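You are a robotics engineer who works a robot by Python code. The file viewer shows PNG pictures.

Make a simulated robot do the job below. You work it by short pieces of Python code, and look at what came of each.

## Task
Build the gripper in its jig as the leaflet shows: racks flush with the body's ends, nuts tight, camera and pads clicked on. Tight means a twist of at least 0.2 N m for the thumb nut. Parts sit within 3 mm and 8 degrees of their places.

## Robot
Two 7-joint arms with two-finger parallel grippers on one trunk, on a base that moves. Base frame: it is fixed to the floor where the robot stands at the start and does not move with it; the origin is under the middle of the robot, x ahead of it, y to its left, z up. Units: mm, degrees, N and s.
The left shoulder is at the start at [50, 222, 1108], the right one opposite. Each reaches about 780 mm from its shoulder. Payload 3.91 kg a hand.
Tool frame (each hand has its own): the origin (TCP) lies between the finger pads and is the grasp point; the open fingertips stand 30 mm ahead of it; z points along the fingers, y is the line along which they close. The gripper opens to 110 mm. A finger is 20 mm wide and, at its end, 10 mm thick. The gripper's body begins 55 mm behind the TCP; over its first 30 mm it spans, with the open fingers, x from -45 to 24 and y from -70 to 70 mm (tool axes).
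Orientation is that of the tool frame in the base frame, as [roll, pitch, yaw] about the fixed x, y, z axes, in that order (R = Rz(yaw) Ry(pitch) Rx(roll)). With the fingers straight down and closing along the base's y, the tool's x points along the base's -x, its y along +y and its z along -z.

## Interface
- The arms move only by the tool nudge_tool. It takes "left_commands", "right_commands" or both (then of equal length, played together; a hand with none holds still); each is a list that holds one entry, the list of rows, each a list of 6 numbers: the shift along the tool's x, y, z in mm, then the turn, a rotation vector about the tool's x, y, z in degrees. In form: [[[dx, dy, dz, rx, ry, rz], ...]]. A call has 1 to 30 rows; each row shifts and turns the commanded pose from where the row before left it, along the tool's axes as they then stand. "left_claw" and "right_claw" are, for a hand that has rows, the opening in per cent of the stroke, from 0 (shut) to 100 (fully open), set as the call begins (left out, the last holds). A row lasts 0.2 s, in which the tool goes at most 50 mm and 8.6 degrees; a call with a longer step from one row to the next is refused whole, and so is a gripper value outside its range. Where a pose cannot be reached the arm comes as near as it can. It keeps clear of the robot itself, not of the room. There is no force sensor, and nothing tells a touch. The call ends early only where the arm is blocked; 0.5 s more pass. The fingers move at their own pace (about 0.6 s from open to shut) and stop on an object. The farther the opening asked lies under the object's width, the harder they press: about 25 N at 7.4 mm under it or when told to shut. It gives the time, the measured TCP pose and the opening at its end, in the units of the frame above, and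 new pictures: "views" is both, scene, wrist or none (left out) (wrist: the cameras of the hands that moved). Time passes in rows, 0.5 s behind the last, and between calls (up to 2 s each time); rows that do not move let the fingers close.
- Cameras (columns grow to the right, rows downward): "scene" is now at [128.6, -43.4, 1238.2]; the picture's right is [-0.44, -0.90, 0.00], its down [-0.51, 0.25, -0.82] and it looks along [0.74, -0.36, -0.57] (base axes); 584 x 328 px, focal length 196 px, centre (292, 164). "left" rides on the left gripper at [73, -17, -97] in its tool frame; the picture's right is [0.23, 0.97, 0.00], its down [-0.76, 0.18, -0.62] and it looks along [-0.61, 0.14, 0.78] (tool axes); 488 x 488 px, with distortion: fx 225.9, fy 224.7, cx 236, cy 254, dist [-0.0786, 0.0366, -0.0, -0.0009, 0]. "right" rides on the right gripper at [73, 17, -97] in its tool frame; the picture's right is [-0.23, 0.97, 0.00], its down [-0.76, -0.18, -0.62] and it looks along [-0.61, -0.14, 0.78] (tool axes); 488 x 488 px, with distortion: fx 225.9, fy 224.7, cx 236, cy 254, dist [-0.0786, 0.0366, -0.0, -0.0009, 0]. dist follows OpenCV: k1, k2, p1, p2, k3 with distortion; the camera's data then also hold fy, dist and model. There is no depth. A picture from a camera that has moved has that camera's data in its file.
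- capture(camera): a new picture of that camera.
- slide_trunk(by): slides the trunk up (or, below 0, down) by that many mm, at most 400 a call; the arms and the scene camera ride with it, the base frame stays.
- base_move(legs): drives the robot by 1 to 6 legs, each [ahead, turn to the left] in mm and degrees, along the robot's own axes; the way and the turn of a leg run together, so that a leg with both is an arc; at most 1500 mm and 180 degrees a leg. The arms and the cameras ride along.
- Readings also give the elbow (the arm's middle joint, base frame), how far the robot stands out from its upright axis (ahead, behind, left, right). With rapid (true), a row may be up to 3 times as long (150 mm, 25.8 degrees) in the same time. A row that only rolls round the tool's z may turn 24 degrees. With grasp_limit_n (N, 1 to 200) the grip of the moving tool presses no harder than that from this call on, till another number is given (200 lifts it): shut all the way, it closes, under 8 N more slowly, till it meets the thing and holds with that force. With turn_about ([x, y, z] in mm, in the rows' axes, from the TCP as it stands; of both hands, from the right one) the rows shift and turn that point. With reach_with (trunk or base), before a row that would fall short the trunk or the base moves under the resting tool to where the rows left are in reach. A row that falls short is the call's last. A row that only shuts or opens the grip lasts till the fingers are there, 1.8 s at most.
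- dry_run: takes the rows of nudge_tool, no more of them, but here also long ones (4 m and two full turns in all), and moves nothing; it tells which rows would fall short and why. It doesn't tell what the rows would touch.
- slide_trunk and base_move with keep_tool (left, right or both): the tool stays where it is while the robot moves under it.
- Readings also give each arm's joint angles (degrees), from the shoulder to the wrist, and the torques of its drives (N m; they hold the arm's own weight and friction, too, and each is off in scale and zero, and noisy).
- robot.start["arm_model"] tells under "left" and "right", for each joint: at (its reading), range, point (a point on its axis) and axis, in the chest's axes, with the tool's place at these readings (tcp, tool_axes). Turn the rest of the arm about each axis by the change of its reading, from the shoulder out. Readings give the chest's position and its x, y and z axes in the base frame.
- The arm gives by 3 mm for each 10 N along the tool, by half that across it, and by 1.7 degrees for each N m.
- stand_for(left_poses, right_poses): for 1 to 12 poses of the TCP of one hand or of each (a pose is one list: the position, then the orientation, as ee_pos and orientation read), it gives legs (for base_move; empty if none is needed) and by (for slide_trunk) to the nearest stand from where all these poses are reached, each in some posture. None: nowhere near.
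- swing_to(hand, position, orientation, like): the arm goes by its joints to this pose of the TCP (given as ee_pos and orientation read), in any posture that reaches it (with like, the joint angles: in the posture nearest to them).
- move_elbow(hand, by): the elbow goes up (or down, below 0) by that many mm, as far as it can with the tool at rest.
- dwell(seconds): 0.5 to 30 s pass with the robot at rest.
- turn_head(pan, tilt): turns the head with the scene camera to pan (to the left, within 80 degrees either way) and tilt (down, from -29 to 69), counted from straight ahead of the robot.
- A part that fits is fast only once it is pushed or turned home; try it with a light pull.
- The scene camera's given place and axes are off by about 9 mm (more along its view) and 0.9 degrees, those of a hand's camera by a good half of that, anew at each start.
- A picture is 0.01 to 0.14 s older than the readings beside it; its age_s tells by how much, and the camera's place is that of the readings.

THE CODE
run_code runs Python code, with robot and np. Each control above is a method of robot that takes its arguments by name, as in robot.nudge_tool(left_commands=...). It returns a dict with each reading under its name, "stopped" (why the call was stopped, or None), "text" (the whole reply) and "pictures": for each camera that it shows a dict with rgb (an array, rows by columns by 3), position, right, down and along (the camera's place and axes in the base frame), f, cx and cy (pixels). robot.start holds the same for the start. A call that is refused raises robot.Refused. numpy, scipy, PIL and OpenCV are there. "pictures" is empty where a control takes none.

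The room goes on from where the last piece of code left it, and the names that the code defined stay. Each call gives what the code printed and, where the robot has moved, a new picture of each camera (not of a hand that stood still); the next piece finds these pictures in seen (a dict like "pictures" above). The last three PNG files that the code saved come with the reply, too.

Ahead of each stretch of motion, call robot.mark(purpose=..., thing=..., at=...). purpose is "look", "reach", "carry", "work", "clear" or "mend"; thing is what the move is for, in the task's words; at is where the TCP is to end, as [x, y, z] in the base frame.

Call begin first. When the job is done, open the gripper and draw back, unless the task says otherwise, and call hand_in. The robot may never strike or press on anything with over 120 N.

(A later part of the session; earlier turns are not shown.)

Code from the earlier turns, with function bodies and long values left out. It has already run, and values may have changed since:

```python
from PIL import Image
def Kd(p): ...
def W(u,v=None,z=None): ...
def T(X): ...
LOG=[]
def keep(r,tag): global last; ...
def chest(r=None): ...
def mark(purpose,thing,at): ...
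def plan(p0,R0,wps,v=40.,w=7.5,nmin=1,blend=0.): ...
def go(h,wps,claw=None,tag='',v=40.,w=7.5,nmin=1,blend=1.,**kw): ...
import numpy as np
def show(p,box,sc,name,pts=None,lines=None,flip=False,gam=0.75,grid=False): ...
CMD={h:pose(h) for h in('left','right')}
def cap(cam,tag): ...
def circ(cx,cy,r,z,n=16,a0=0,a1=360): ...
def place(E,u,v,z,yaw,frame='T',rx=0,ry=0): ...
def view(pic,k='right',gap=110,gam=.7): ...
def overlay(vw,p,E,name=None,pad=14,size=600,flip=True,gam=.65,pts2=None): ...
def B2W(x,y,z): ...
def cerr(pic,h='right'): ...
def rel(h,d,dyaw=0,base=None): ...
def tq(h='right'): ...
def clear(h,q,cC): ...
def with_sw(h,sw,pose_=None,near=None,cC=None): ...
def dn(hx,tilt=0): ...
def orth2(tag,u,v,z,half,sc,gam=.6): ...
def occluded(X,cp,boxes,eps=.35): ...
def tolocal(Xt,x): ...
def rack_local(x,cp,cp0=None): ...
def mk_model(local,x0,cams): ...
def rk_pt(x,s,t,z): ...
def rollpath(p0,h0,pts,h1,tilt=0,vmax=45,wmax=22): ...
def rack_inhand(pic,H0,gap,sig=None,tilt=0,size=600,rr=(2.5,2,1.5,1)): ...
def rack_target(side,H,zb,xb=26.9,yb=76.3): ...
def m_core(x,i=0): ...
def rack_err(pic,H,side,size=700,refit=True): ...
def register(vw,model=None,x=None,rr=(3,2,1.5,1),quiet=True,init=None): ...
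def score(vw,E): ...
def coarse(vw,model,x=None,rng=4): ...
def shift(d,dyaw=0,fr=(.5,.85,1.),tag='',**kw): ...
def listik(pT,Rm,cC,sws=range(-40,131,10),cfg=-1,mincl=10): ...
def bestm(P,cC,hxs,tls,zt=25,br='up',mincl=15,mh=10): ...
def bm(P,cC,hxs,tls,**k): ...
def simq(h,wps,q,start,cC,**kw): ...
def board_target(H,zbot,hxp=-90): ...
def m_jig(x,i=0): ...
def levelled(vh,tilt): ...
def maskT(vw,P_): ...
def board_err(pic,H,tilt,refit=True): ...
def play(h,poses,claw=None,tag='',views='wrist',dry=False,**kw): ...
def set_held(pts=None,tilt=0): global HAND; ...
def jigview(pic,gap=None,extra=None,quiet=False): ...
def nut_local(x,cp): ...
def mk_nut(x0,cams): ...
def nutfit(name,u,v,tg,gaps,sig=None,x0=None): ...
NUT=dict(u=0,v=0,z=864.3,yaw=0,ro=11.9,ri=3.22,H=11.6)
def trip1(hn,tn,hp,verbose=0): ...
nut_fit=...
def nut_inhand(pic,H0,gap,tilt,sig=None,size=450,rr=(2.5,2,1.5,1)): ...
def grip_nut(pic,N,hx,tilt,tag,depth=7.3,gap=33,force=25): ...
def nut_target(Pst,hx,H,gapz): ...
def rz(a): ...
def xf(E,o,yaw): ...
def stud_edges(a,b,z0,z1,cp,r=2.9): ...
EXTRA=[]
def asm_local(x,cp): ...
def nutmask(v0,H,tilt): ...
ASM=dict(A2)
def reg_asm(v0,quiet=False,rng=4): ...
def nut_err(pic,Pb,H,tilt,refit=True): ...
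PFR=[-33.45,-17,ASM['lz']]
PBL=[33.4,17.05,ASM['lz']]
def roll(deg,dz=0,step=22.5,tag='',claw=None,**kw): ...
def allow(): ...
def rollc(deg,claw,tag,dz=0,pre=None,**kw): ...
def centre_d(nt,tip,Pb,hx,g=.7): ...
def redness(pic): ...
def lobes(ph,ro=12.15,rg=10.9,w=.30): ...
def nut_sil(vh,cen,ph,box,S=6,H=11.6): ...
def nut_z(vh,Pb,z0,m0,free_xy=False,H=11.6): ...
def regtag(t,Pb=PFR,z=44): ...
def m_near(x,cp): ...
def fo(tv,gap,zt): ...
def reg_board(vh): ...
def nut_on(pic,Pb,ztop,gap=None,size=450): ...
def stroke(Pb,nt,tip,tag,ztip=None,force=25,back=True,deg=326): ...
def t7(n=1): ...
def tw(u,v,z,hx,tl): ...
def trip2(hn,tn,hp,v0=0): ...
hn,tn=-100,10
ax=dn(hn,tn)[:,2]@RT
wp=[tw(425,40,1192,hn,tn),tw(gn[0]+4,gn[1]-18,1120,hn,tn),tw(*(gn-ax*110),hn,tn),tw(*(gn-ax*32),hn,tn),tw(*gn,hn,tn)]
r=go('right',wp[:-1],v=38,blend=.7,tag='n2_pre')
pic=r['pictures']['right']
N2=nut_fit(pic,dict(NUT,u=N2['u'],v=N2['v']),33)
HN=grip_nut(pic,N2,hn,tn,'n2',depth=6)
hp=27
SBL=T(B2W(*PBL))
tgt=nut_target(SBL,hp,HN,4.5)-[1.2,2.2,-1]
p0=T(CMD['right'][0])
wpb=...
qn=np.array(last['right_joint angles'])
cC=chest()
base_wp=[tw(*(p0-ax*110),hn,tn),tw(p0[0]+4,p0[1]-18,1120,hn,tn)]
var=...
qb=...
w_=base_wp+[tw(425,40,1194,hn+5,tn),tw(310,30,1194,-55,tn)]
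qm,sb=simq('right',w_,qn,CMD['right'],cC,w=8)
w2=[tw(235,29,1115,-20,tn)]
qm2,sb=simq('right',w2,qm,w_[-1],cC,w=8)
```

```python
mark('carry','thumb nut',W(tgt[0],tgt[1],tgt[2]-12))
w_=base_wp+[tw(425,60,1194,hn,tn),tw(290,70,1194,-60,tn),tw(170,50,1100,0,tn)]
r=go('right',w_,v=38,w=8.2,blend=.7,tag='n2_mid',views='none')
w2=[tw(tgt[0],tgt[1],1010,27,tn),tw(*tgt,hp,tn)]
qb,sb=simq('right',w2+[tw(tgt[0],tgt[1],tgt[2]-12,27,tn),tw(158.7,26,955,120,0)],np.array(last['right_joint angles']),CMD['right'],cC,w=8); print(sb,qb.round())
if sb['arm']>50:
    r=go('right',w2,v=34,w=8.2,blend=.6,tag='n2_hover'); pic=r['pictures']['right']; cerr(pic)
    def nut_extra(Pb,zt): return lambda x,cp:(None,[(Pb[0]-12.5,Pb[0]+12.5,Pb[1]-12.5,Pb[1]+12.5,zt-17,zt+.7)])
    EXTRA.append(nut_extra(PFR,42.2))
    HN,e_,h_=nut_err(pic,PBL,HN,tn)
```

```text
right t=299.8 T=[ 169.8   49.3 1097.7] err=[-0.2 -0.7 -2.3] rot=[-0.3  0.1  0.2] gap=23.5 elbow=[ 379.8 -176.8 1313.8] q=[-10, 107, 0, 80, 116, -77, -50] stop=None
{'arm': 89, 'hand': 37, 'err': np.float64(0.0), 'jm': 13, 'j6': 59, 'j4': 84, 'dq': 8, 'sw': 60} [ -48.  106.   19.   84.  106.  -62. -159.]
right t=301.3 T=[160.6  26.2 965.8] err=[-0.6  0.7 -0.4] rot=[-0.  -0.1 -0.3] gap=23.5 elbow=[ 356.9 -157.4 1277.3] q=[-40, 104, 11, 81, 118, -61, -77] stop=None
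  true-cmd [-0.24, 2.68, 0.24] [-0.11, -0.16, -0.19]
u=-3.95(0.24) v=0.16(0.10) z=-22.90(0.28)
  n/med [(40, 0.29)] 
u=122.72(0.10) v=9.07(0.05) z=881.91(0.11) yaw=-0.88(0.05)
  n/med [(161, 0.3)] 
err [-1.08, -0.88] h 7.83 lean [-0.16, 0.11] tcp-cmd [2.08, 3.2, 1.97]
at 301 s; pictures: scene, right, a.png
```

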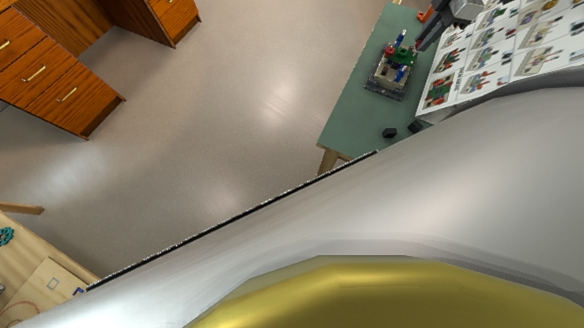

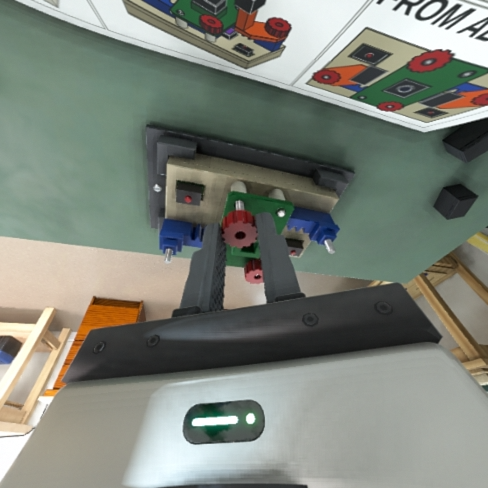

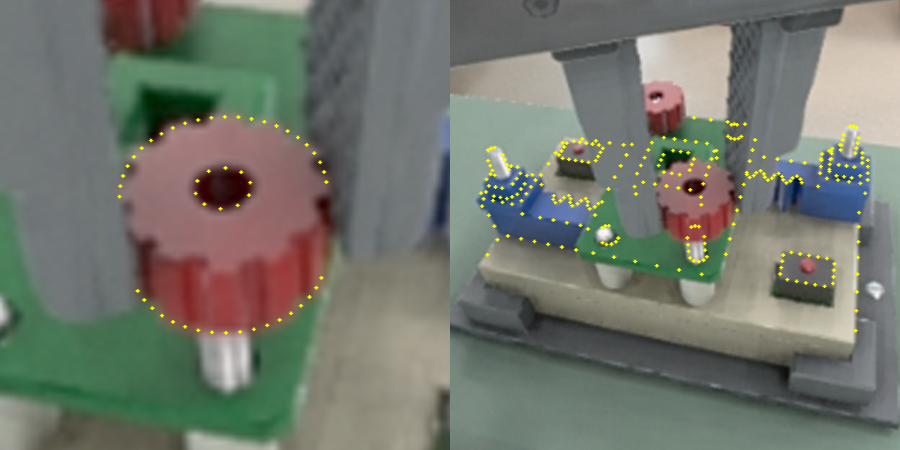

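```python
pic=shift([-.8,-.7,-5.2],0,tag='n2_s1')
HN,e_,h_=nut_err(pic,PBL,HN,tn,refit=False)
vh=nut_err.vh; E=np.vstack([place(circ(0,0,2.9,0,12),*T(B2W(PBL[0],PBL[1],z_)),0) for z_ in (ASM['bz'],ASM['lz'])]); overlay(vh,vh['p'],E,'b.png',pad=30,size=600,pts2=reg_asm.E)
```

```text
right t=302.3 T=[161.3  25.1 962.1] err=[0.9 0.3 1.1] rot=[ 0.  -0.2 -0.3] gap=23.5 elbow=[ 361.3 -154.6 1274.2] q=[-40, 104, 11, 81, 118, -60, -77] stop=None
u=123.23(0.09) v=9.95(0.05) z=881.02(0.11) yaw=-0.87(0.05)
  n/med [(165, 0.35)] 
err [-0.72, 0.91] h 3.16 lean [-0.15, 0.14] tcp-cmd [2.53, 2.13, 2.5]
at 302 s; pictures: scene, right, a.png, b.png
```

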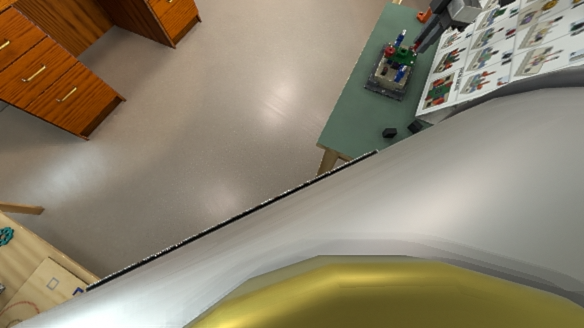

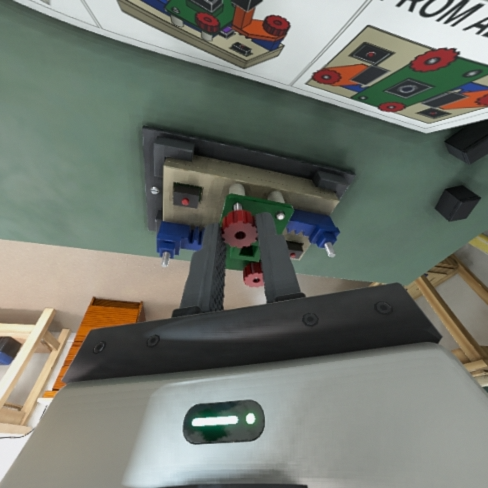

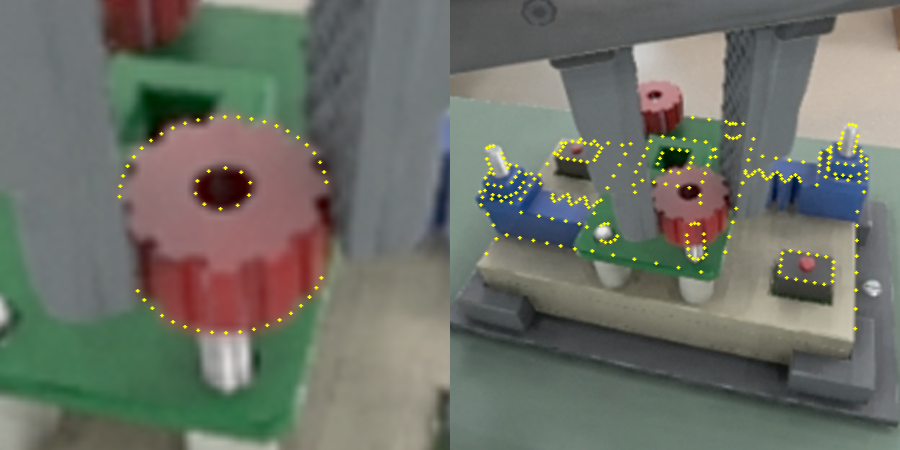

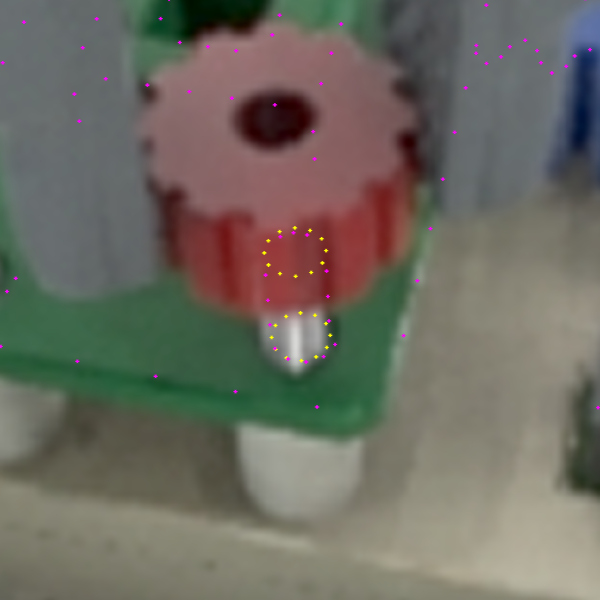

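```python
r=play('right',[rel('right',[-.2,.4,-.8]),rel('right',[-.3,.55,-2.2]),rel('right',[-.3,.55,-4.5]),rel('right',[-.3,.55,-7.5])],tag='n2_in1'); pic=r['pictures']['right']; tq()
H_,e_,h_=nut_err(pic,PBL,HN,tn)
```

```text
right t=303.6 T=[159.8  25.4 959.6] err=[-0.3  0.1  6.1] rot=[ 0.1 -0.4 -0.1] gap=23.5 elbow=[ 353.1 -150.2 1277.8] q=[-43, 105, 12, 80, 119, -59, -77] stop=None
  torques [5.23, 10.14, 3.04, -0.34, 0.39, 0.59, -0.13]
u=-3.67(0.25) v=0.00(0.10) z=-22.59(0.28)
  n/med [(37, 0.28)] 
u=122.98(0.09) v=9.43(0.06) z=882.31(0.11) yaw=-0.59(0.05)
  n/med [(159, 0.31)] 
err [-1.15, 0.76] h 0.53 lean [-0.35, 0.08] tcp-cmd [2.81, 1.69, 7.07]
at 304 s; pictures: scene, a.png
```

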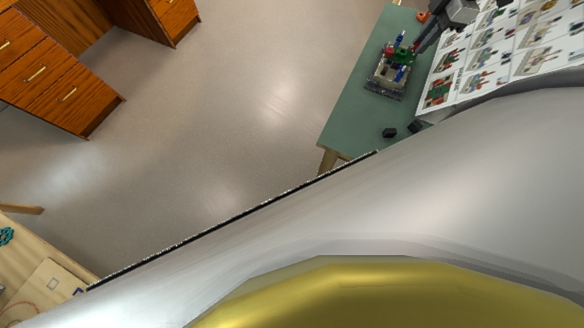

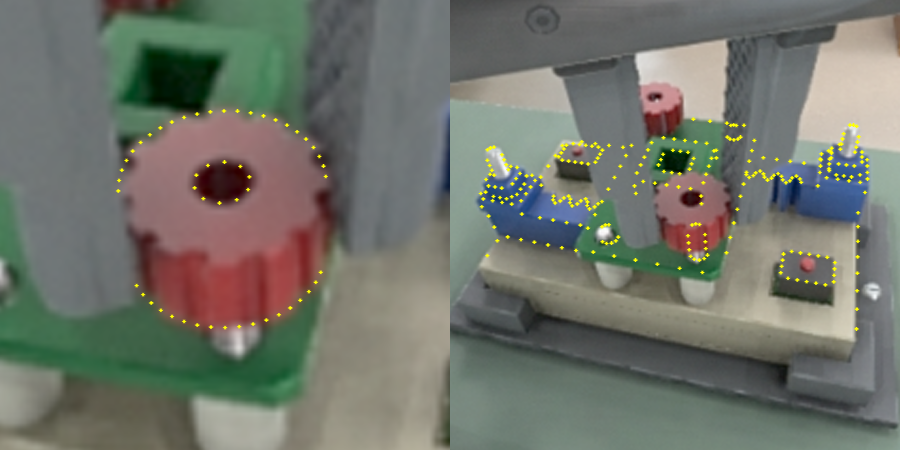

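```python
r=play('right',[rel('right',[0,0,3.2]),rel('right',[-.4,.3,3.6]),rel('right',[-.8,.6,3.6]),rel('right',[-1.2,.85,3.6])],tag='n2_in2'); pic=r['pictures']['right']; tq()
H_,e_,h_=nut_err(pic,PBL,H_,tn)
```

```text
right t=304.7 T=[160.1  25.7 956.8] err=[ 1.2 -0.5 -0.3] rot=[ 0.  -0.2 -0.3] gap=23.5 elbow=[ 355.3 -153.9 1276.9] q=[-43, 105, 12, 80, 119, -59, -78] stop=None
  torques [7.59, 14.63, 4.91, -0.98, 0.7, 0.33, -0.09]
u=-3.18(0.25) v=0.06(0.11) z=-22.31(0.28)
  n/med [(37, 0.39)] 
u=123.13(0.09) v=8.65(0.05) z=881.11(0.10) yaw=-0.64(0.05)
  n/med [(155, 0.27)] 
err [-1.88, 0.39] h -1.47 lean [-0.37, 0.21] tcp-cmd [4.33, 1.02, 1.19]
at 305 s; pictures: scene, a.png
```

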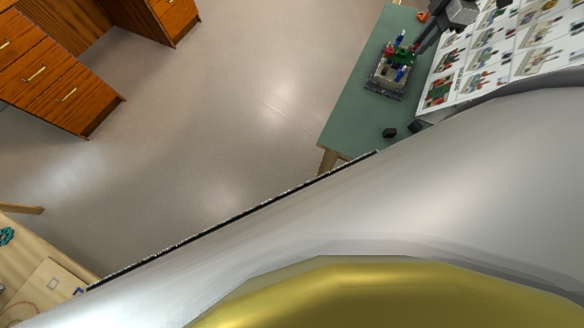

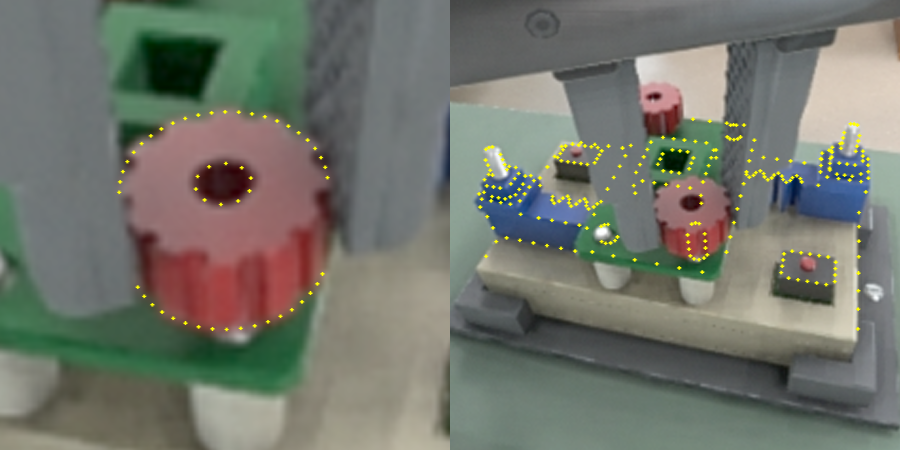

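```python
import inspect
print([e['tag'] for e in LOG][-30:])
print(last['text'])
print(H_,tn,PBL)
pic=cap('right','n2_now')
H2_,e,h=nut_err(pic,PBL,H_,tn,refit=False)
show(pic,'b.png') if False else Image.fromarray(pic['rgb']).resize((976,976),Image.LANCZOS).save('b.png')
```

```text
['n1_up', 'n1_g2', 'n1_t1', 'n1_t2', 'n1_pull', 'n1_pull', 'n1_b1', 'n1_t3', 'n1_b2', 'n1_t4', 'n1_t4b', 'n1_t5', 'n1_t5b', 'n1_low', 'n1_off', 'n1_t6', 'n1_t6b', 'n1_g7', 'n1_t7', 'n1_t8', 'n1_done', 'turn3', 'turn3', 'n2_pre', 'n2_at', 'n2_grip', 'n2_hover', 'n2_s1', 'n2_in1', 'n2_in2']
time_s: 304.7
left_ee_pos: [145.9, -529.9, 1326.7]
left_orientation: [180.0, 0.0, -54.4]
left_finger_gap: 110.0
left_joint angles: [121.0, 3.8, -77.3, 66.0, 114.6, -114.2, 71.2]
left_joint torques: [12.06, 2.07, 4.9, -1.69, 0.03, 0.12, 0.21]
left_elbow: [11.4, -752.2, 1391.0]
right_ee_pos: [575.8, -250.8, 956.8]
right_orientation: [179.9, 9.8, 10.2]
right_finger_gap: 23.5
right_joint angles: [-43.0, 104.6, 12.0, 80.5, 118.7, -58.8, -77.5]
right_joint torques: [7.59, 14.63, 4.91, -0.98, 0.7, 0.33, -0.09]
right_elbow: [711.9, -478.5, 1276.9]
right joints allow a turn about the tool's z of: [270.0, -90.0]
trunk travel left (down, up): [-475.0, 8.0]
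robot x, y, heading: [369.3, -869.2, 125.4]
stands out: [449.0, 293.0, 293.0, 632.0]
chest position: [366.1, -869.6, 1231.9]
chest axes: [[-0.58, 0.8146, 0.0004], [-0.8146, -0.58, 0.0001], [0.0003, -0.0003, 1.0]]
head pan, tilt: [-26.1, 68.7]
{'u': np.float64(-3.182237376951811), 'v': np.float64(0.06399795987115844), 'z': np.float64(-22.314667385846416), 'yaw': np.float64(0.0), 'ro': np.float64(11.9), 'ri': np.float64(3.22), 'H': np.float64(11.6)} 10 [33.4, 17.05, np.float64(38.24223397399978)]
u=123.13(0.09) v=8.65(0.05) z=881.11(0.10) yaw=-0.62(0.05)
  n/med [(155, 0.29)] 
err [-1.88, 0.4] h -1.46 lean [-0.37, 0.21] tcp-cmd [4.33, 1.01, 1.2]
at 305 s; pictures: a.png, b.png
```

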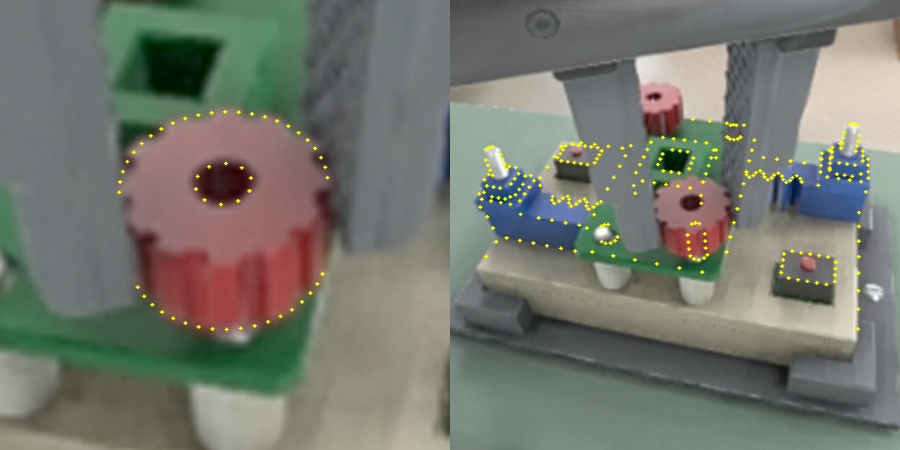

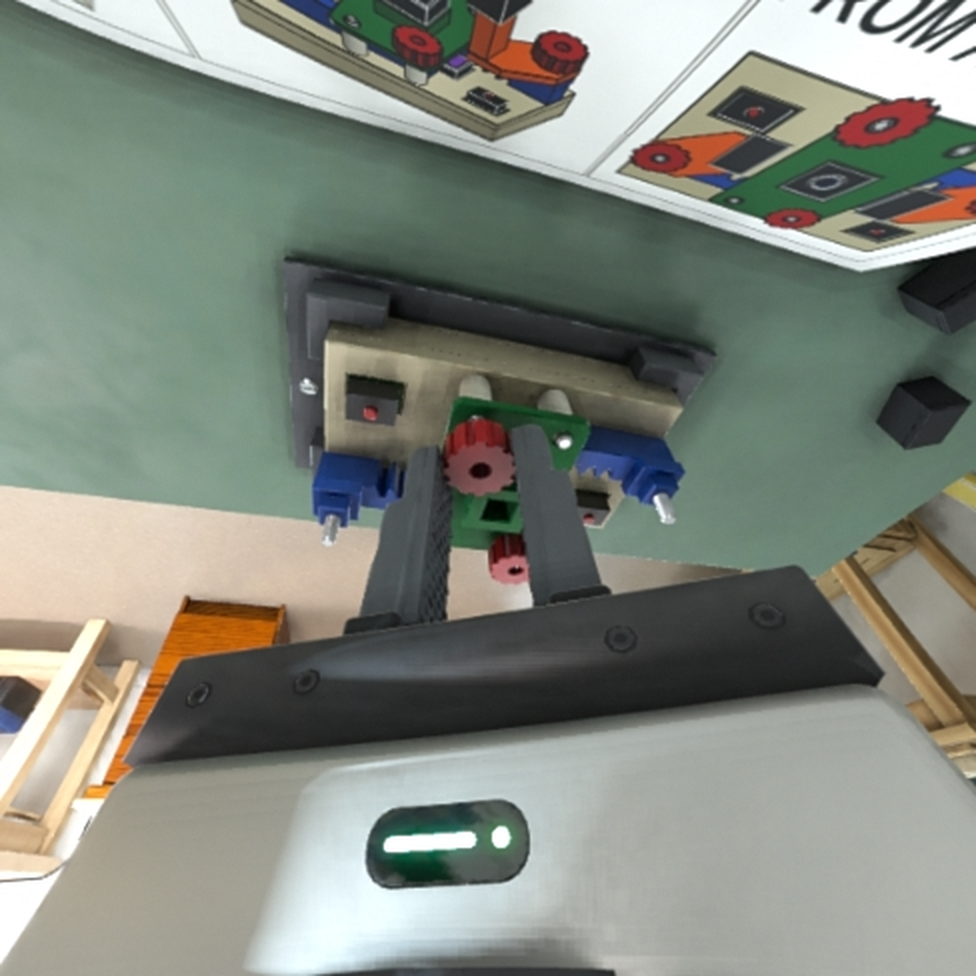

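```python
print(T(CMD['right'][0]), T(np.array(last['right_ee_pos'])))
pic=shift([0,0,-5.0],fr=(.35,.7,1.),tag='n2_in3'); cerr(pic); tq()
H_,e,h=nut_err(pic,PBL,H_,tn)
print(H_)
```

```text
[158.9  26.2 957.1] [160.1  25.7 956.8]
right t=305.5 T=[161.4  26.5 952.9] err=[2.5 0.3 0.8] rot=[-0.1 -0.4  0.1] gap=23.5 elbow=[ 356.2 -152.5 1277.6] q=[-44, 105, 12, 80, 119, -58, -78] stop=None
  true-cmd [2.51, 1.77, 0.04] [-0.23, -0.39, -0.15]
  torques [8.31, 13.46, 4.73, -0.62, 0.63, 0.62, 0.02]
u=-2.92(0.24) v=-0.12(0.10) z=-21.96(0.28)
  n/med [(39, 0.37)] 
u=122.57(0.09) v=10.05(0.05) z=881.99(0.10) yaw=-0.69(0.05)
  n/med [(151, 0.3)] 
err [-2.95, 0.27] h -5.61 lean [-0.39, 0.23] tcp-cmd [5.06, 1.19, 1.69]
{'u': np.float64(-2.9169384659293076), 'v': np.float64(-0.11904016636827269), 'z': np.float64(-21.95817989656064), 'yaw': np.float64(0.0), 'ro': np.float64(11.9), 'ri': np.float64(3.22), 'H': np.float64(11.6)}
at 305 s; pictures: scene, right, a.png
```

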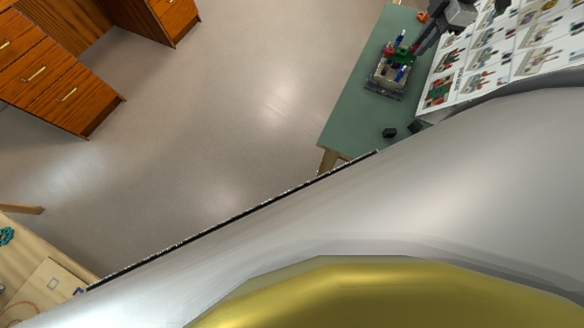

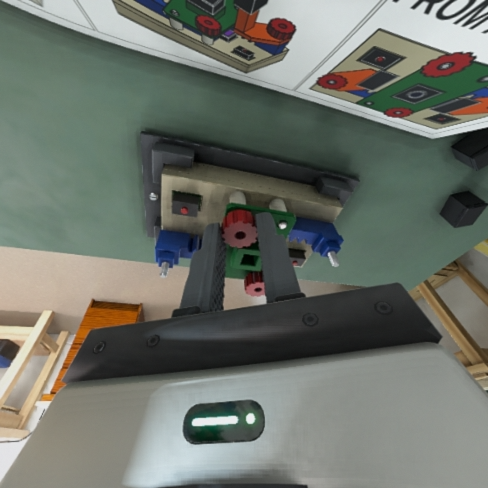

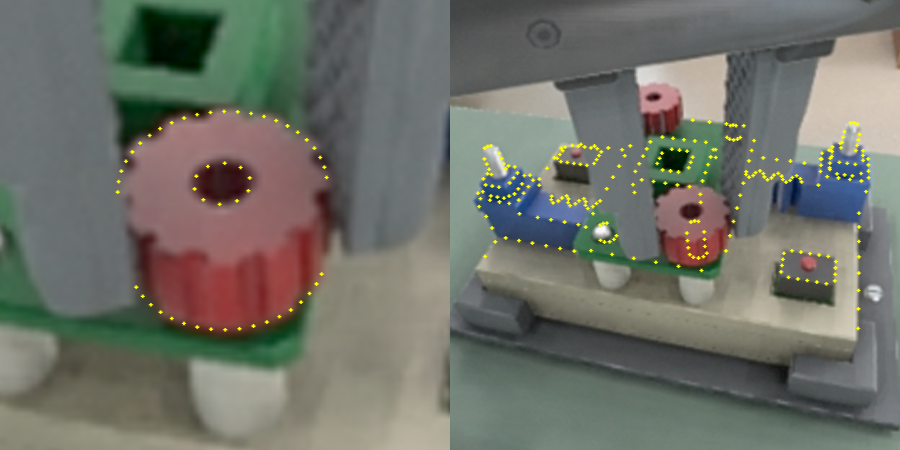

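```python
print(T(B2W(*PBL)))
```

```text
[158.7  26.1 921.9]
at 305 s; pictures: none, as the robot has not moved
```

```python
set_held()
q0=np.array(last['right_joint angles'],float)
for hx in (100,110,120,130):
    q,i=simq('right',[tw(159.4,25.8,954.6,hx,0)],q0,CMD['right'],chest()); print(hx,q.round().tolist(),i)
ps=plan(*CMD['right'],[tw(159.4,25.8,954.6,112,0)],40,7.5,1,0)
play('right',ps,dry=True)
```

```text
100 [-47.0, 107.0, 17.0, 84.0, 106.0, -61.0, -139.0] {'arm': 89, 'hand': 35, 'err': np.float64(0.0), 'jm': 18, 'j6': 58, 'j4': 84, 'dq': 4, 'sw': 59}
110 [-48.0, 106.0, 18.0, 84.0, 106.0, -61.0, -149.0] {'arm': 89, 'hand': 35, 'err': np.float64(0.0), 'jm': 17, 'j6': 58, 'j4': 84, 'dq': 4, 'sw': 59}
120 [-48.0, 106.0, 19.0, 84.0, 105.0, -62.0, -159.0] {'arm': 89, 'hand': 35, 'err': np.float64(0.0), 'jm': 13, 'j6': 58, 'j4': 84, 'dq': 5, 'sw': 60}
130 [-49.0, 105.0, 21.0, 84.0, 104.0, -63.0, -169.0] {'arm': 89, 'hand': 35, 'err': np.float64(0.0), 'jm': 3, 'j6': 58, 'j4': 84, 'dq': 5, 'sw': 61}
every row is in reach
at 305 s; pictures: scene
```

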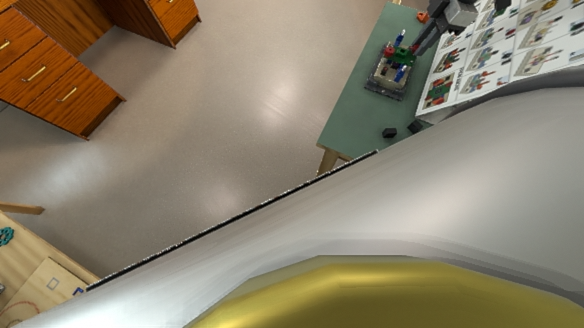

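```python
tgt=tw(159.4,25.8,954.6,122,0)
q,i=simq('right',[tgt],q0,CMD['right'],chest())
q2,i2=simq('right',[tw(159.4,25.8,954.6,122-a,0) for a in (80,160,240,326)],q,tgt,chest()); print(q.round(),q2.round(),i2)
mark('work','thumb nut',tgt[0])
ps=[CMD['right']]+plan(*CMD['right'],[tgt],40,17,1,0)
# rise early in the transition
ps=[(p+np.array([0,0,1.0*(0<k<len(ps)-1)]),R) for k,(p,R) in enumerate(ps)]
pic=play('right',ps,claw=33/1.1,tag='n2_wb',rapid=True)['pictures']['right']
nt,tip=nut_on(pic,PBL,45.9)
```

```text
[ -48.  106.   19.   84.  105.  -62. -161.] [-47. 134. -16.  84. 154. -39. 141.] {'arm': 97, 'hand': 54, 'err': np.float64(0.0), 'jm': 9, 'j6': 38, 'j4': 84, 'dq': 5, 'sw': 16}
right t=307.8 T=[159.3  25.8 953.7] err=[-0.1  0.  -0.9] rot=[ 0.2 -0.1  0.3] gap=33.3 elbow=[ 347.5 -147.3 1275.7] q=[-48, 105, 20, 85, 104, -62, -160] stop=None
nut top 44.85 phase 14.7 tips [34.3, 17.06, 37.83] off [0.9, 0.01] hx 122.7 tcp-cmd [-0.4, 1.5, -0.3] reg [-1.1, -0.1, 0.5, -0.5]
at 308 s; pictures: scene, right, a.png
```

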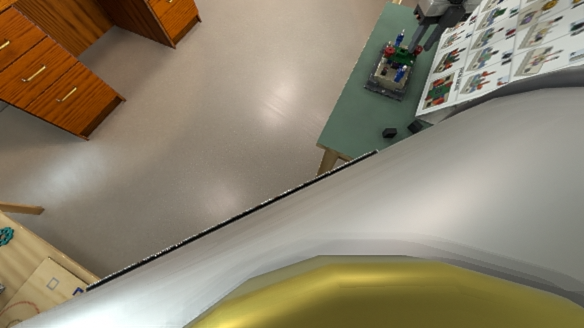

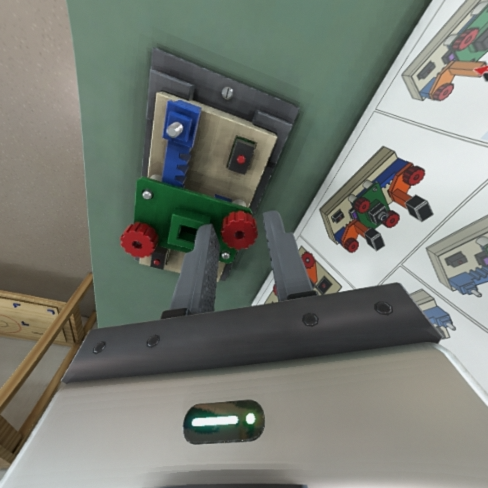

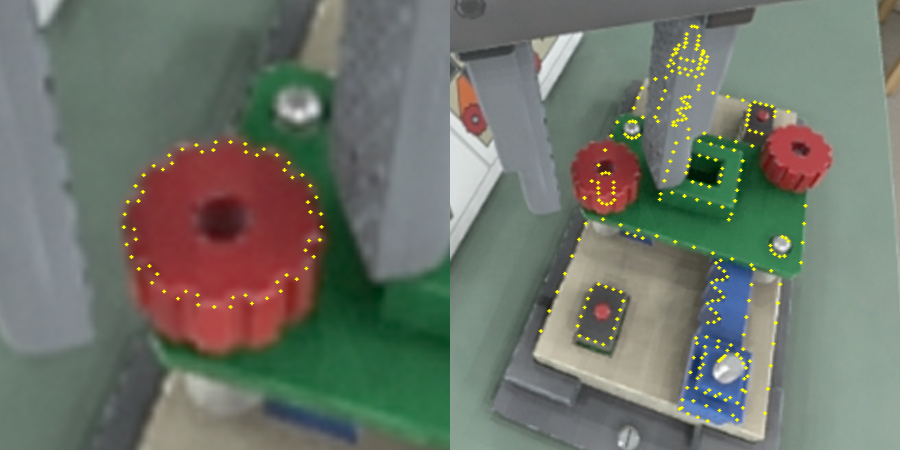

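```python
nt,tip=stroke(PBL,nt,tip,'n2_t1',ztip=38.0)
```

```text
right t=311.5 T=[160.4  26.4 952.7] err=[ 1.   0.6 -1.9] rot=[-0.1  0.   0.1] gap=23.3 elbow=[ 261.8 -149.3 1351.1] q=[-45, 130, -12, 84, 144, -41, 147] stop=None
  torques [10.47, 11.39, 1.68, -4.53, -0.31, 0.08, -0.04]
  end of stroke: nut top 42.71 phase 19.1 tips [33.35, 16.47, 35.4] off [-0.05, -0.58] hx 156.1 tcp-cmd [-1.9, 0.6, -2.8] reg [1.4, 1.3, 1.9, -0.2]
right t=315.1 T=[160.8  27.  952.8] err=[ 1.4  1.2 -1.8] rot=[-0.1 -0.3  0.3] gap=30.3 elbow=[ 348.1 -146.  1269.5] q=[-51, 104, 23, 84, 103, -63, -160] stop=None
nut top 43.76 phase 17.8 tips [33.46, 17.31, 36.95] off [0.06, 0.26] hx 122.6 tcp-cmd [-1.3, 1.9, -1.2] reg [0.6, 0.5, 0.8, -0.2]
at 315 s; pictures: scene, b.png, a.png
```

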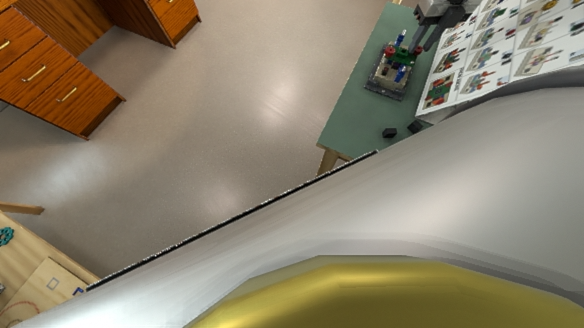

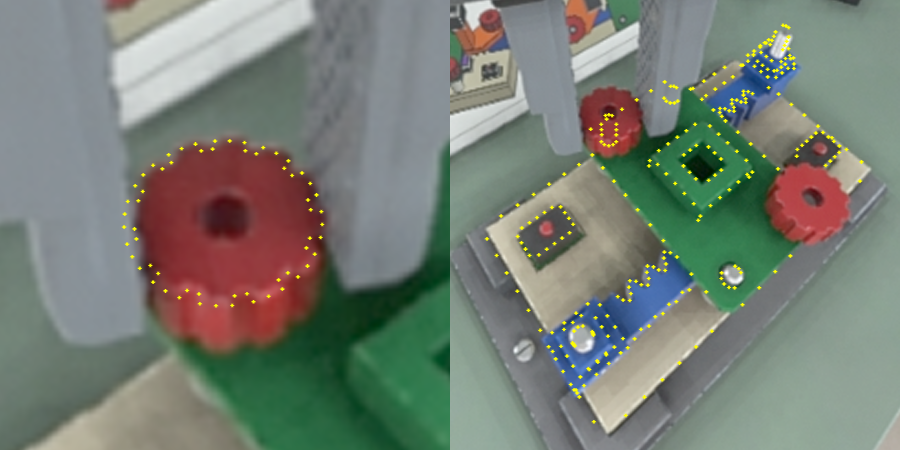

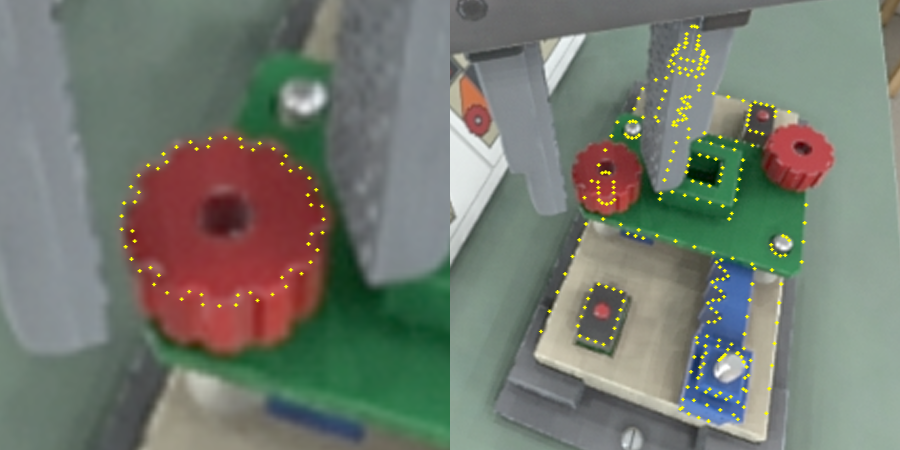

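```python
nt,tip=stroke(PBL,nt,tip,'n2_t2',ztip=37.8)
nt,tip=stroke(PBL,nt,tip,'n2_t3',ztip=37.5)
```

```text
right t=319.2 T=[160.1  26.7 953.1] err=[ 0.7  0.9 -2.3] rot=[-0.   0.2 -0.2] gap=23.2 elbow=[ 269.2 -150.2 1349.1] q=[-44, 128, -10, 84, 140, -42, 149] stop=None
  torques [9.62, 11.59, 1.85, -4.63, -0.43, -0.05, 0.02]
  end of stroke: nut top 41.76 phase 24.2 tips [32.77, 16.98, 36.22] off [-0.63, -0.07] hx 156.3 tcp-cmd [-2.4, 1.0, -2.8] reg [2.0, 0.3, 0.9, -0.4]
right t=322.9 T=[160.5  27.8 955.3] err=[ 1.1  2.  -0.1] rot=[-0.2 -0.   0.4] gap=30.3 elbow=[ 352.4 -151.1 1271.7] q=[-50, 104, 23, 84, 103, -64, -161] stop=None
nut top 43.06 phase 22.2 tips [33.47, 17.7, 39.02] off [0.07, 0.65] hx 122.6 tcp-cmd [-1.2, 2.2, 0.0] reg [1.1, 0.6, -0.0, -0.4]
right t=326.7 T=[158.6  26.  954.9] err=[-0.8  0.2  1. ] rot=[-0.   0.  -0.3] gap=23.4 elbow=[ 272.7 -148.8 1344.6] q=[-44, 127, -10, 84, 139, -43, 150] stop=None
  torques [9.19, 12.28, 1.62, -3.72, -0.32, 0.23, 0.03]
  end of stroke: nut top 40.82 phase 25.0 tips [32.77, 16.98, 37.23] off [-0.63, -0.07] hx 156.4 tcp-cmd [-2.4, 1.1, -0.3] reg [1.1, -0.3, -0.9, -0.7]
right t=330.4 T=[160.3  24.7 953.8] err=[ 0.9 -1.1 -0.1] rot=[-0.1 -0.2  0.1] gap=30.4 elbow=[ 349.  -148.3 1267. ] q=[-51, 104, 23, 84, 103, -63, -160] stop=None
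nut top 41.76 phase 23.6 tips [33.35, 17.47, 36.79] off [-0.05, 0.42] hx 122.6 tcp-cmd [-1.4, 2.1, -0.7] reg [1.0, 0.3, 0.2, -0.4]
at 330 s; pictures: scene, b.png, a.png
```

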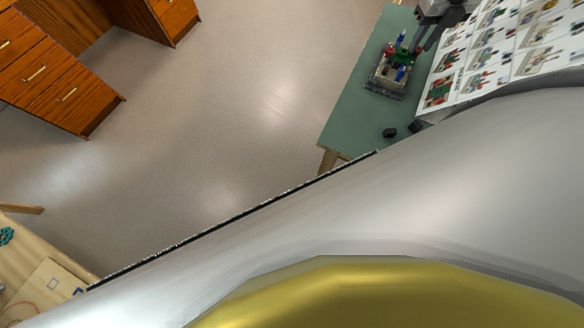

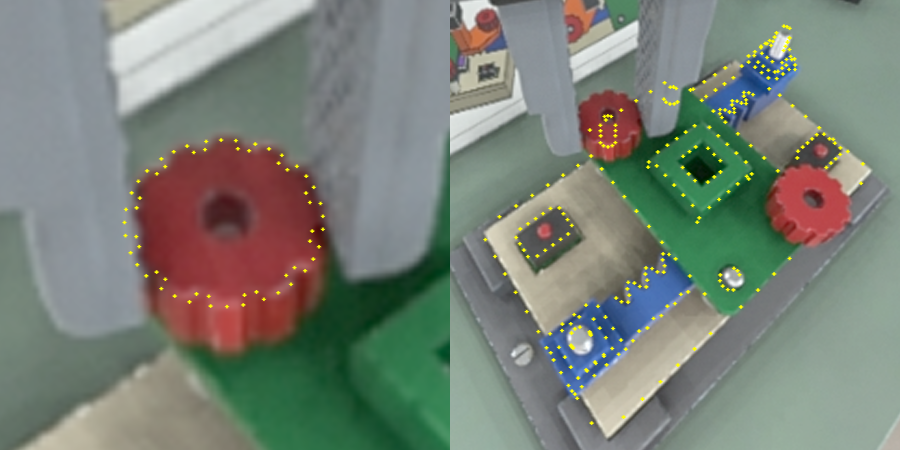

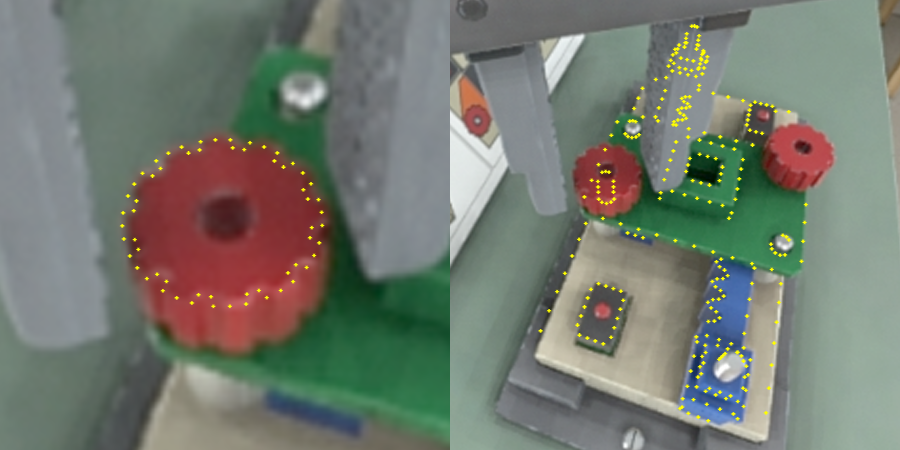

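```python
nt,tip=stroke(PBL,nt,tip,'n2_t4',ztip=37.0,back=False); print(t7())
```

```text
right t=334.1 T=[159.3  25.7 952.4] err=[-0.1 -0.1 -1.5] rot=[-0.1  0.1 -0.5] gap=23.5 elbow=[ 277.9 -147.3 1343.9] q=[-44, 126, -9, 84, 137, -43, 152] stop=None
  torques [9.3, 12.97, 1.96, -3.88, -0.34, -0.03, 0.02]
  end of stroke: nut top 39.56 phase 25.9 tips [32.32, 17.29, 35.62] off [-1.08, 0.24] hx 156.4 tcp-cmd [-2.9, 1.3, -1.9] reg [1.9, 0.3, 0.2, -0.9]
(0.02, 151.9)
at 334 s; pictures: scene, right, a.png, b.png
```

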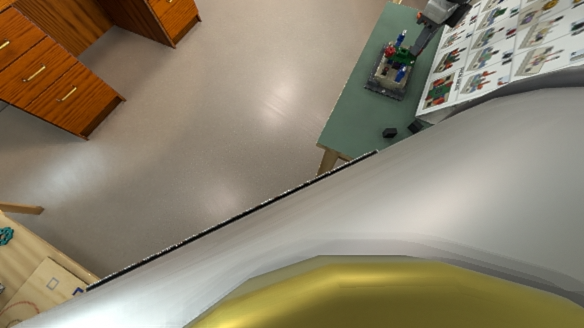

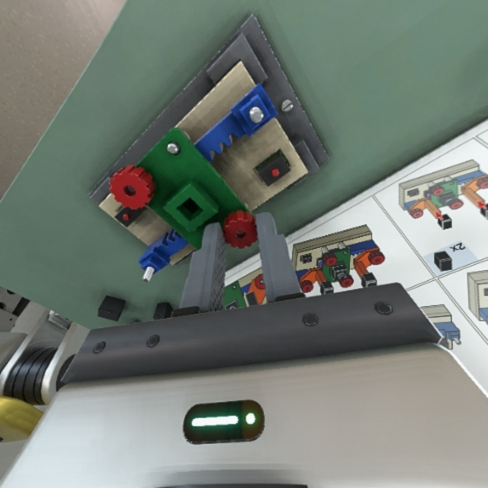

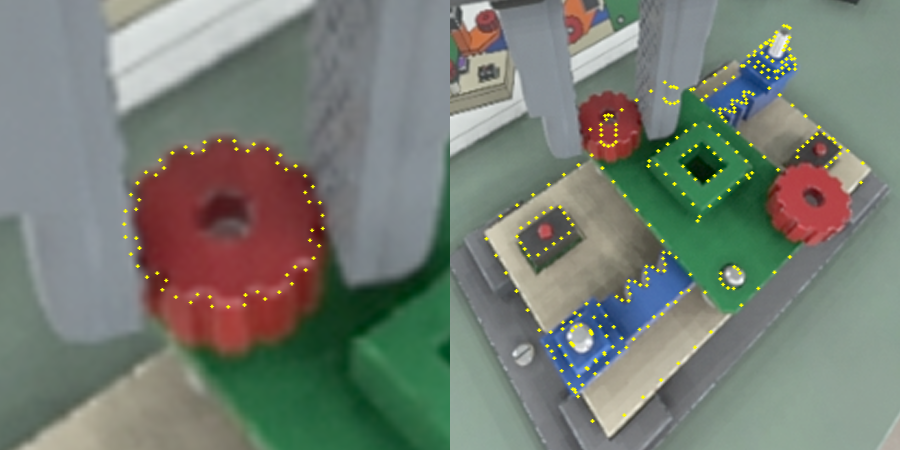

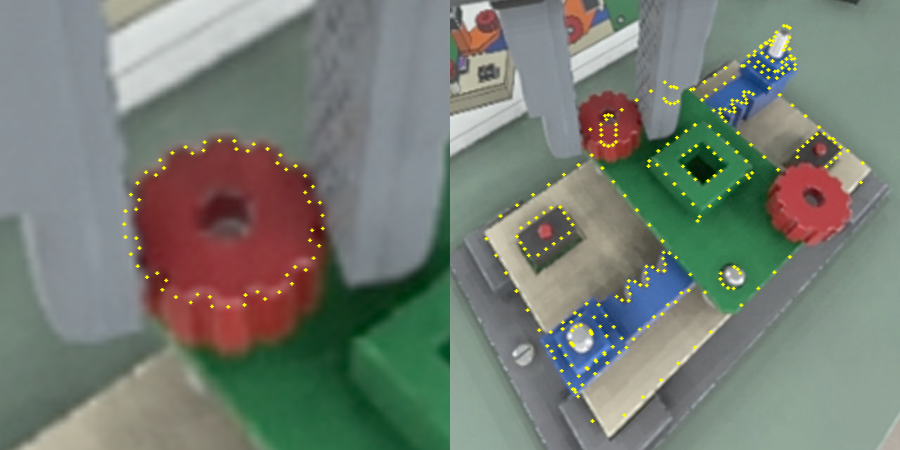

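```python
pic=rollc(-326,30/1.1,'n2_t4b',pre=[rel('right',[0,0,.6])]); nt,tip=nut_on(pic,PBL,41)
```

```text
right t=337.9 T=[160.4  25.7 954.2] err=[ 1.  -0.1 -0.3] rot=[-0.1 -0.1  0.1] gap=29.7 elbow=[ 352.  -150.6 1267.9] q=[-50, 104, 23, 84, 103, -64, -161] stop=None
nut top 40.45 phase 25.3 tips [32.94, 17.35, 37.76] off [-0.46, 0.3] hx 122.8 tcp-cmd [-1.6, 2.0, -0.3] reg [2.1, 0.3, 1.0, -0.7]
at 338 s; pictures: scene, right, a.png
```

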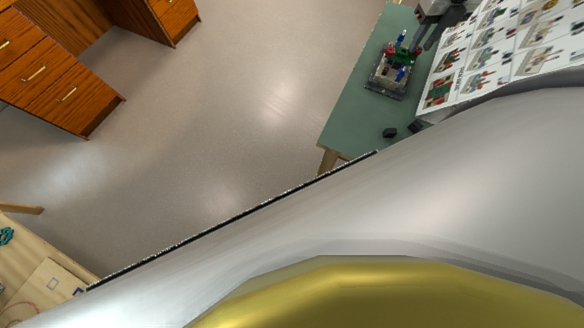

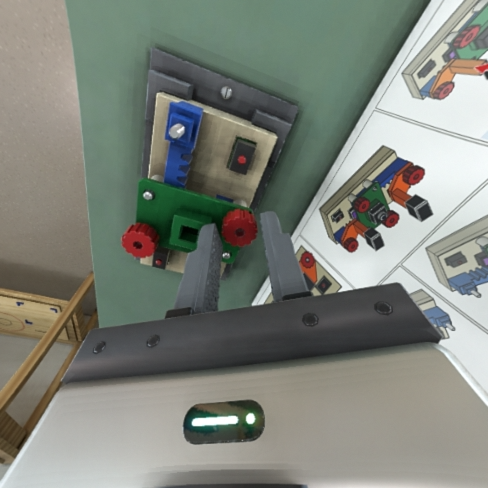

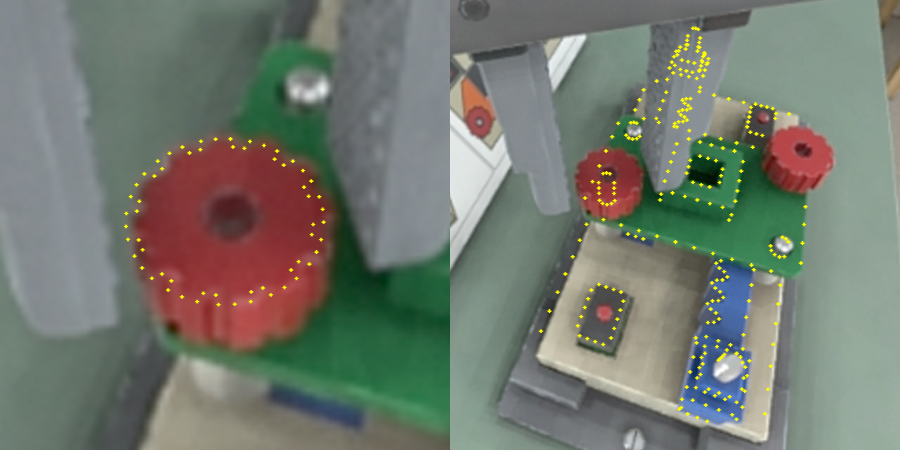

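```python
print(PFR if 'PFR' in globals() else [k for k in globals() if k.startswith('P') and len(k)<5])
for tag in ['n2_wb','n2_t1','n2_t1b','n2_t2','n2_t2b','n2_t3','n2_t3b','n2_t4','n2_t4b']:
    e=[e for e in LOG if e['tag']==tag and e['cam']=='right'][-1]; p=e['p']; gap=e['r']['right_finger_gap']
    v0=view(p,gap=gap); m0=v0['m'].copy()
    maskT(v0,[T(B2W(PBL[0]+13*np.cos(a),PBL[1]+13*np.sin(a),43+c)) for a in np.arange(12)*np.pi/6 for c in(2,-13)])
    vh=reg_asm(v0,quiet=True)
    a=nut_z(vh,PBL,42.5,m0,free_xy=True); b=nut_z(vh,PFR,42,m0,free_xy=True); c=nut_z(vh,PFR,42,m0)
    print(tag,'BL',round(a[0],2),round(a[1],1),a[2].round(2),'FR',round(b[0],2),round(b[1],1),b[2].round(2),'fixed',round(c[0],2))
```

```text
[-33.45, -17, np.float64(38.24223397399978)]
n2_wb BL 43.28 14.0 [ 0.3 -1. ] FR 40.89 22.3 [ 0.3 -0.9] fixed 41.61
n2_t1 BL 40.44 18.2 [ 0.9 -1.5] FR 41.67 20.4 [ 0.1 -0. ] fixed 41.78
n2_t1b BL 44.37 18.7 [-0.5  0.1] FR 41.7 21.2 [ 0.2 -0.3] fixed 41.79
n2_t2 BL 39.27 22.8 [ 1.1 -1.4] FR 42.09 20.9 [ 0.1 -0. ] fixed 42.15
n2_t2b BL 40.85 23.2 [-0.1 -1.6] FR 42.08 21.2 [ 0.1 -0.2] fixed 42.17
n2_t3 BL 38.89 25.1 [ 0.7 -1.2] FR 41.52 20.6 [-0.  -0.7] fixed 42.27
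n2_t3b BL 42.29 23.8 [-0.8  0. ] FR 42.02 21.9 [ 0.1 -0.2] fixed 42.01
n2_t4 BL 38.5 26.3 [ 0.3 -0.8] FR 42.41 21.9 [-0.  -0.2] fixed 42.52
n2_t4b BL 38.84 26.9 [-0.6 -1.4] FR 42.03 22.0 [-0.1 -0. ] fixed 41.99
at 338 s; pictures: none, as the robot has not moved
```

```python
nt,tip=stroke(PBL,nt,tip,'n2_t5',ztip=37.1,back=False); print(t7())
```

```text
right t=342.0 T=[160.3  24.9 953.2] err=[ 0.9 -0.9 -0.7] rot=[-0.3  0.  -0.2] gap=23.5 elbow=[ 274.3 -147.1 1343.7] q=[-44, 126, -9, 84, 138, -43, 151] stop=None
  torques [9.69, 12.3, 2.29, -3.93, -0.1, 0.41, 0.13]
  end of stroke: nut top 40.53 phase 13.7 tips [34.2, 16.72, 37.5] off [0.8, -0.33] hx 156.3 tcp-cmd [-1.0, 0.9, 0.1] reg [1.4, 0.0, -0.2, -0.5]
(0.13, 151.1)
at 342 s; pictures: scene, right, a.png, b.png
```

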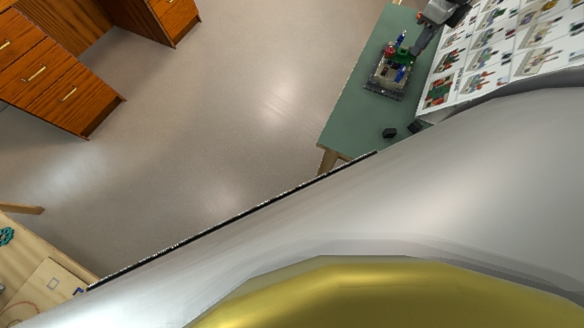

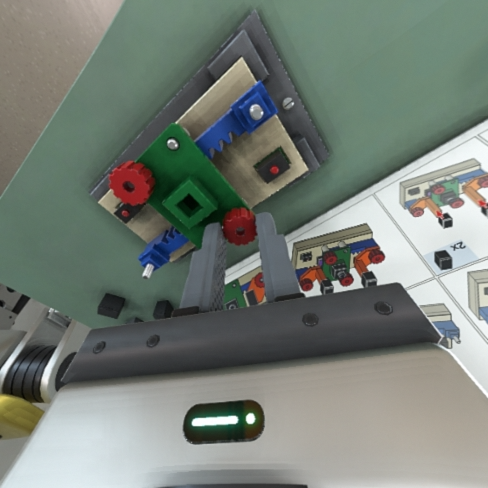

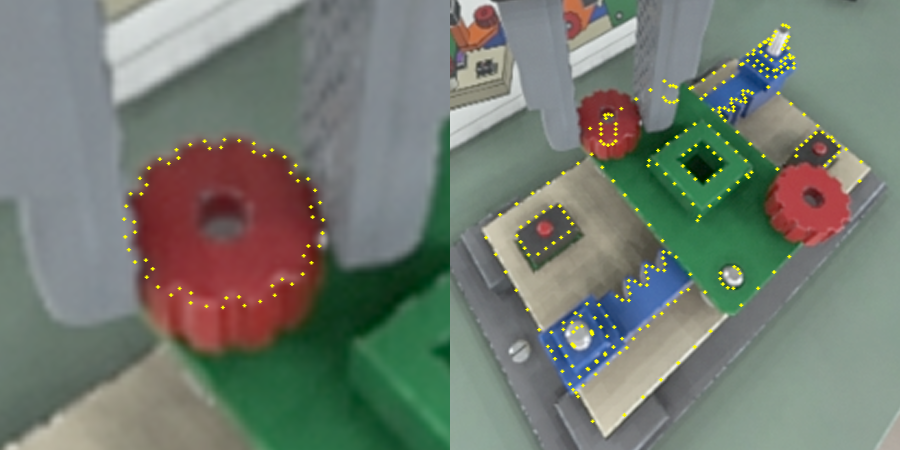

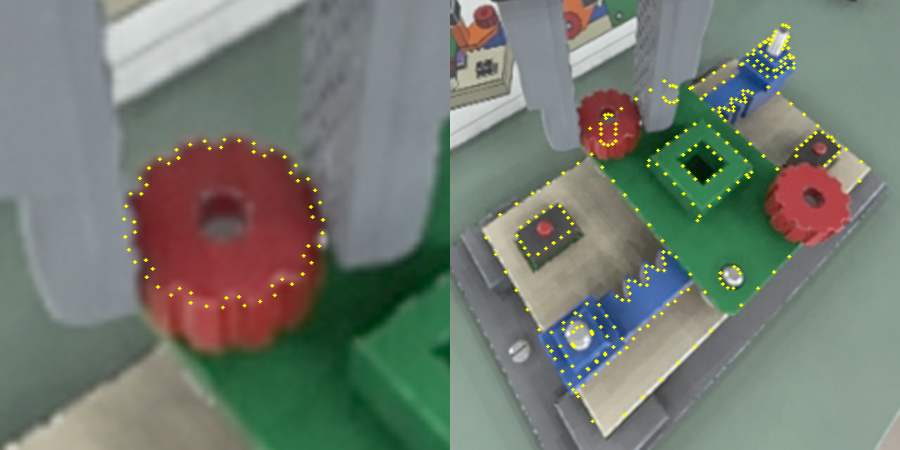

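```python
b=CMD['right']
ps=[b,rel('right',[0,0,0],20),rel('right',[-.3,0,-2.5],38),rel('right',[-.4,0,-4.5],50)]
pic=play('right',ps,claw=30/1.1,tag='n2_g6',rapid=True)['pictures']['right']; nt,tip=nut_on(pic,PBL,41.5); print(t7())
```

```text
right t=343.6 T=[160.   26.1 948.6] err=[ 1.   0.3 -0.8] rot=[-0.2 -0.2  0.1] gap=30.2 elbow=[ 302.9 -146.  1322. ] q=[-44, 119, -1, 84, 125, -48, 108] stop=None
nut top 40.81 phase 13.6 tips [33.98, 17.22, 33.36] off [0.58, 0.17] hx -154.3 tcp-cmd [-1.1, 0.1, 0.4] reg [0.6, 0.3, -0.6, 0.3]
(0.0, 107.9)
at 344 s; pictures: scene, right, a.png
```

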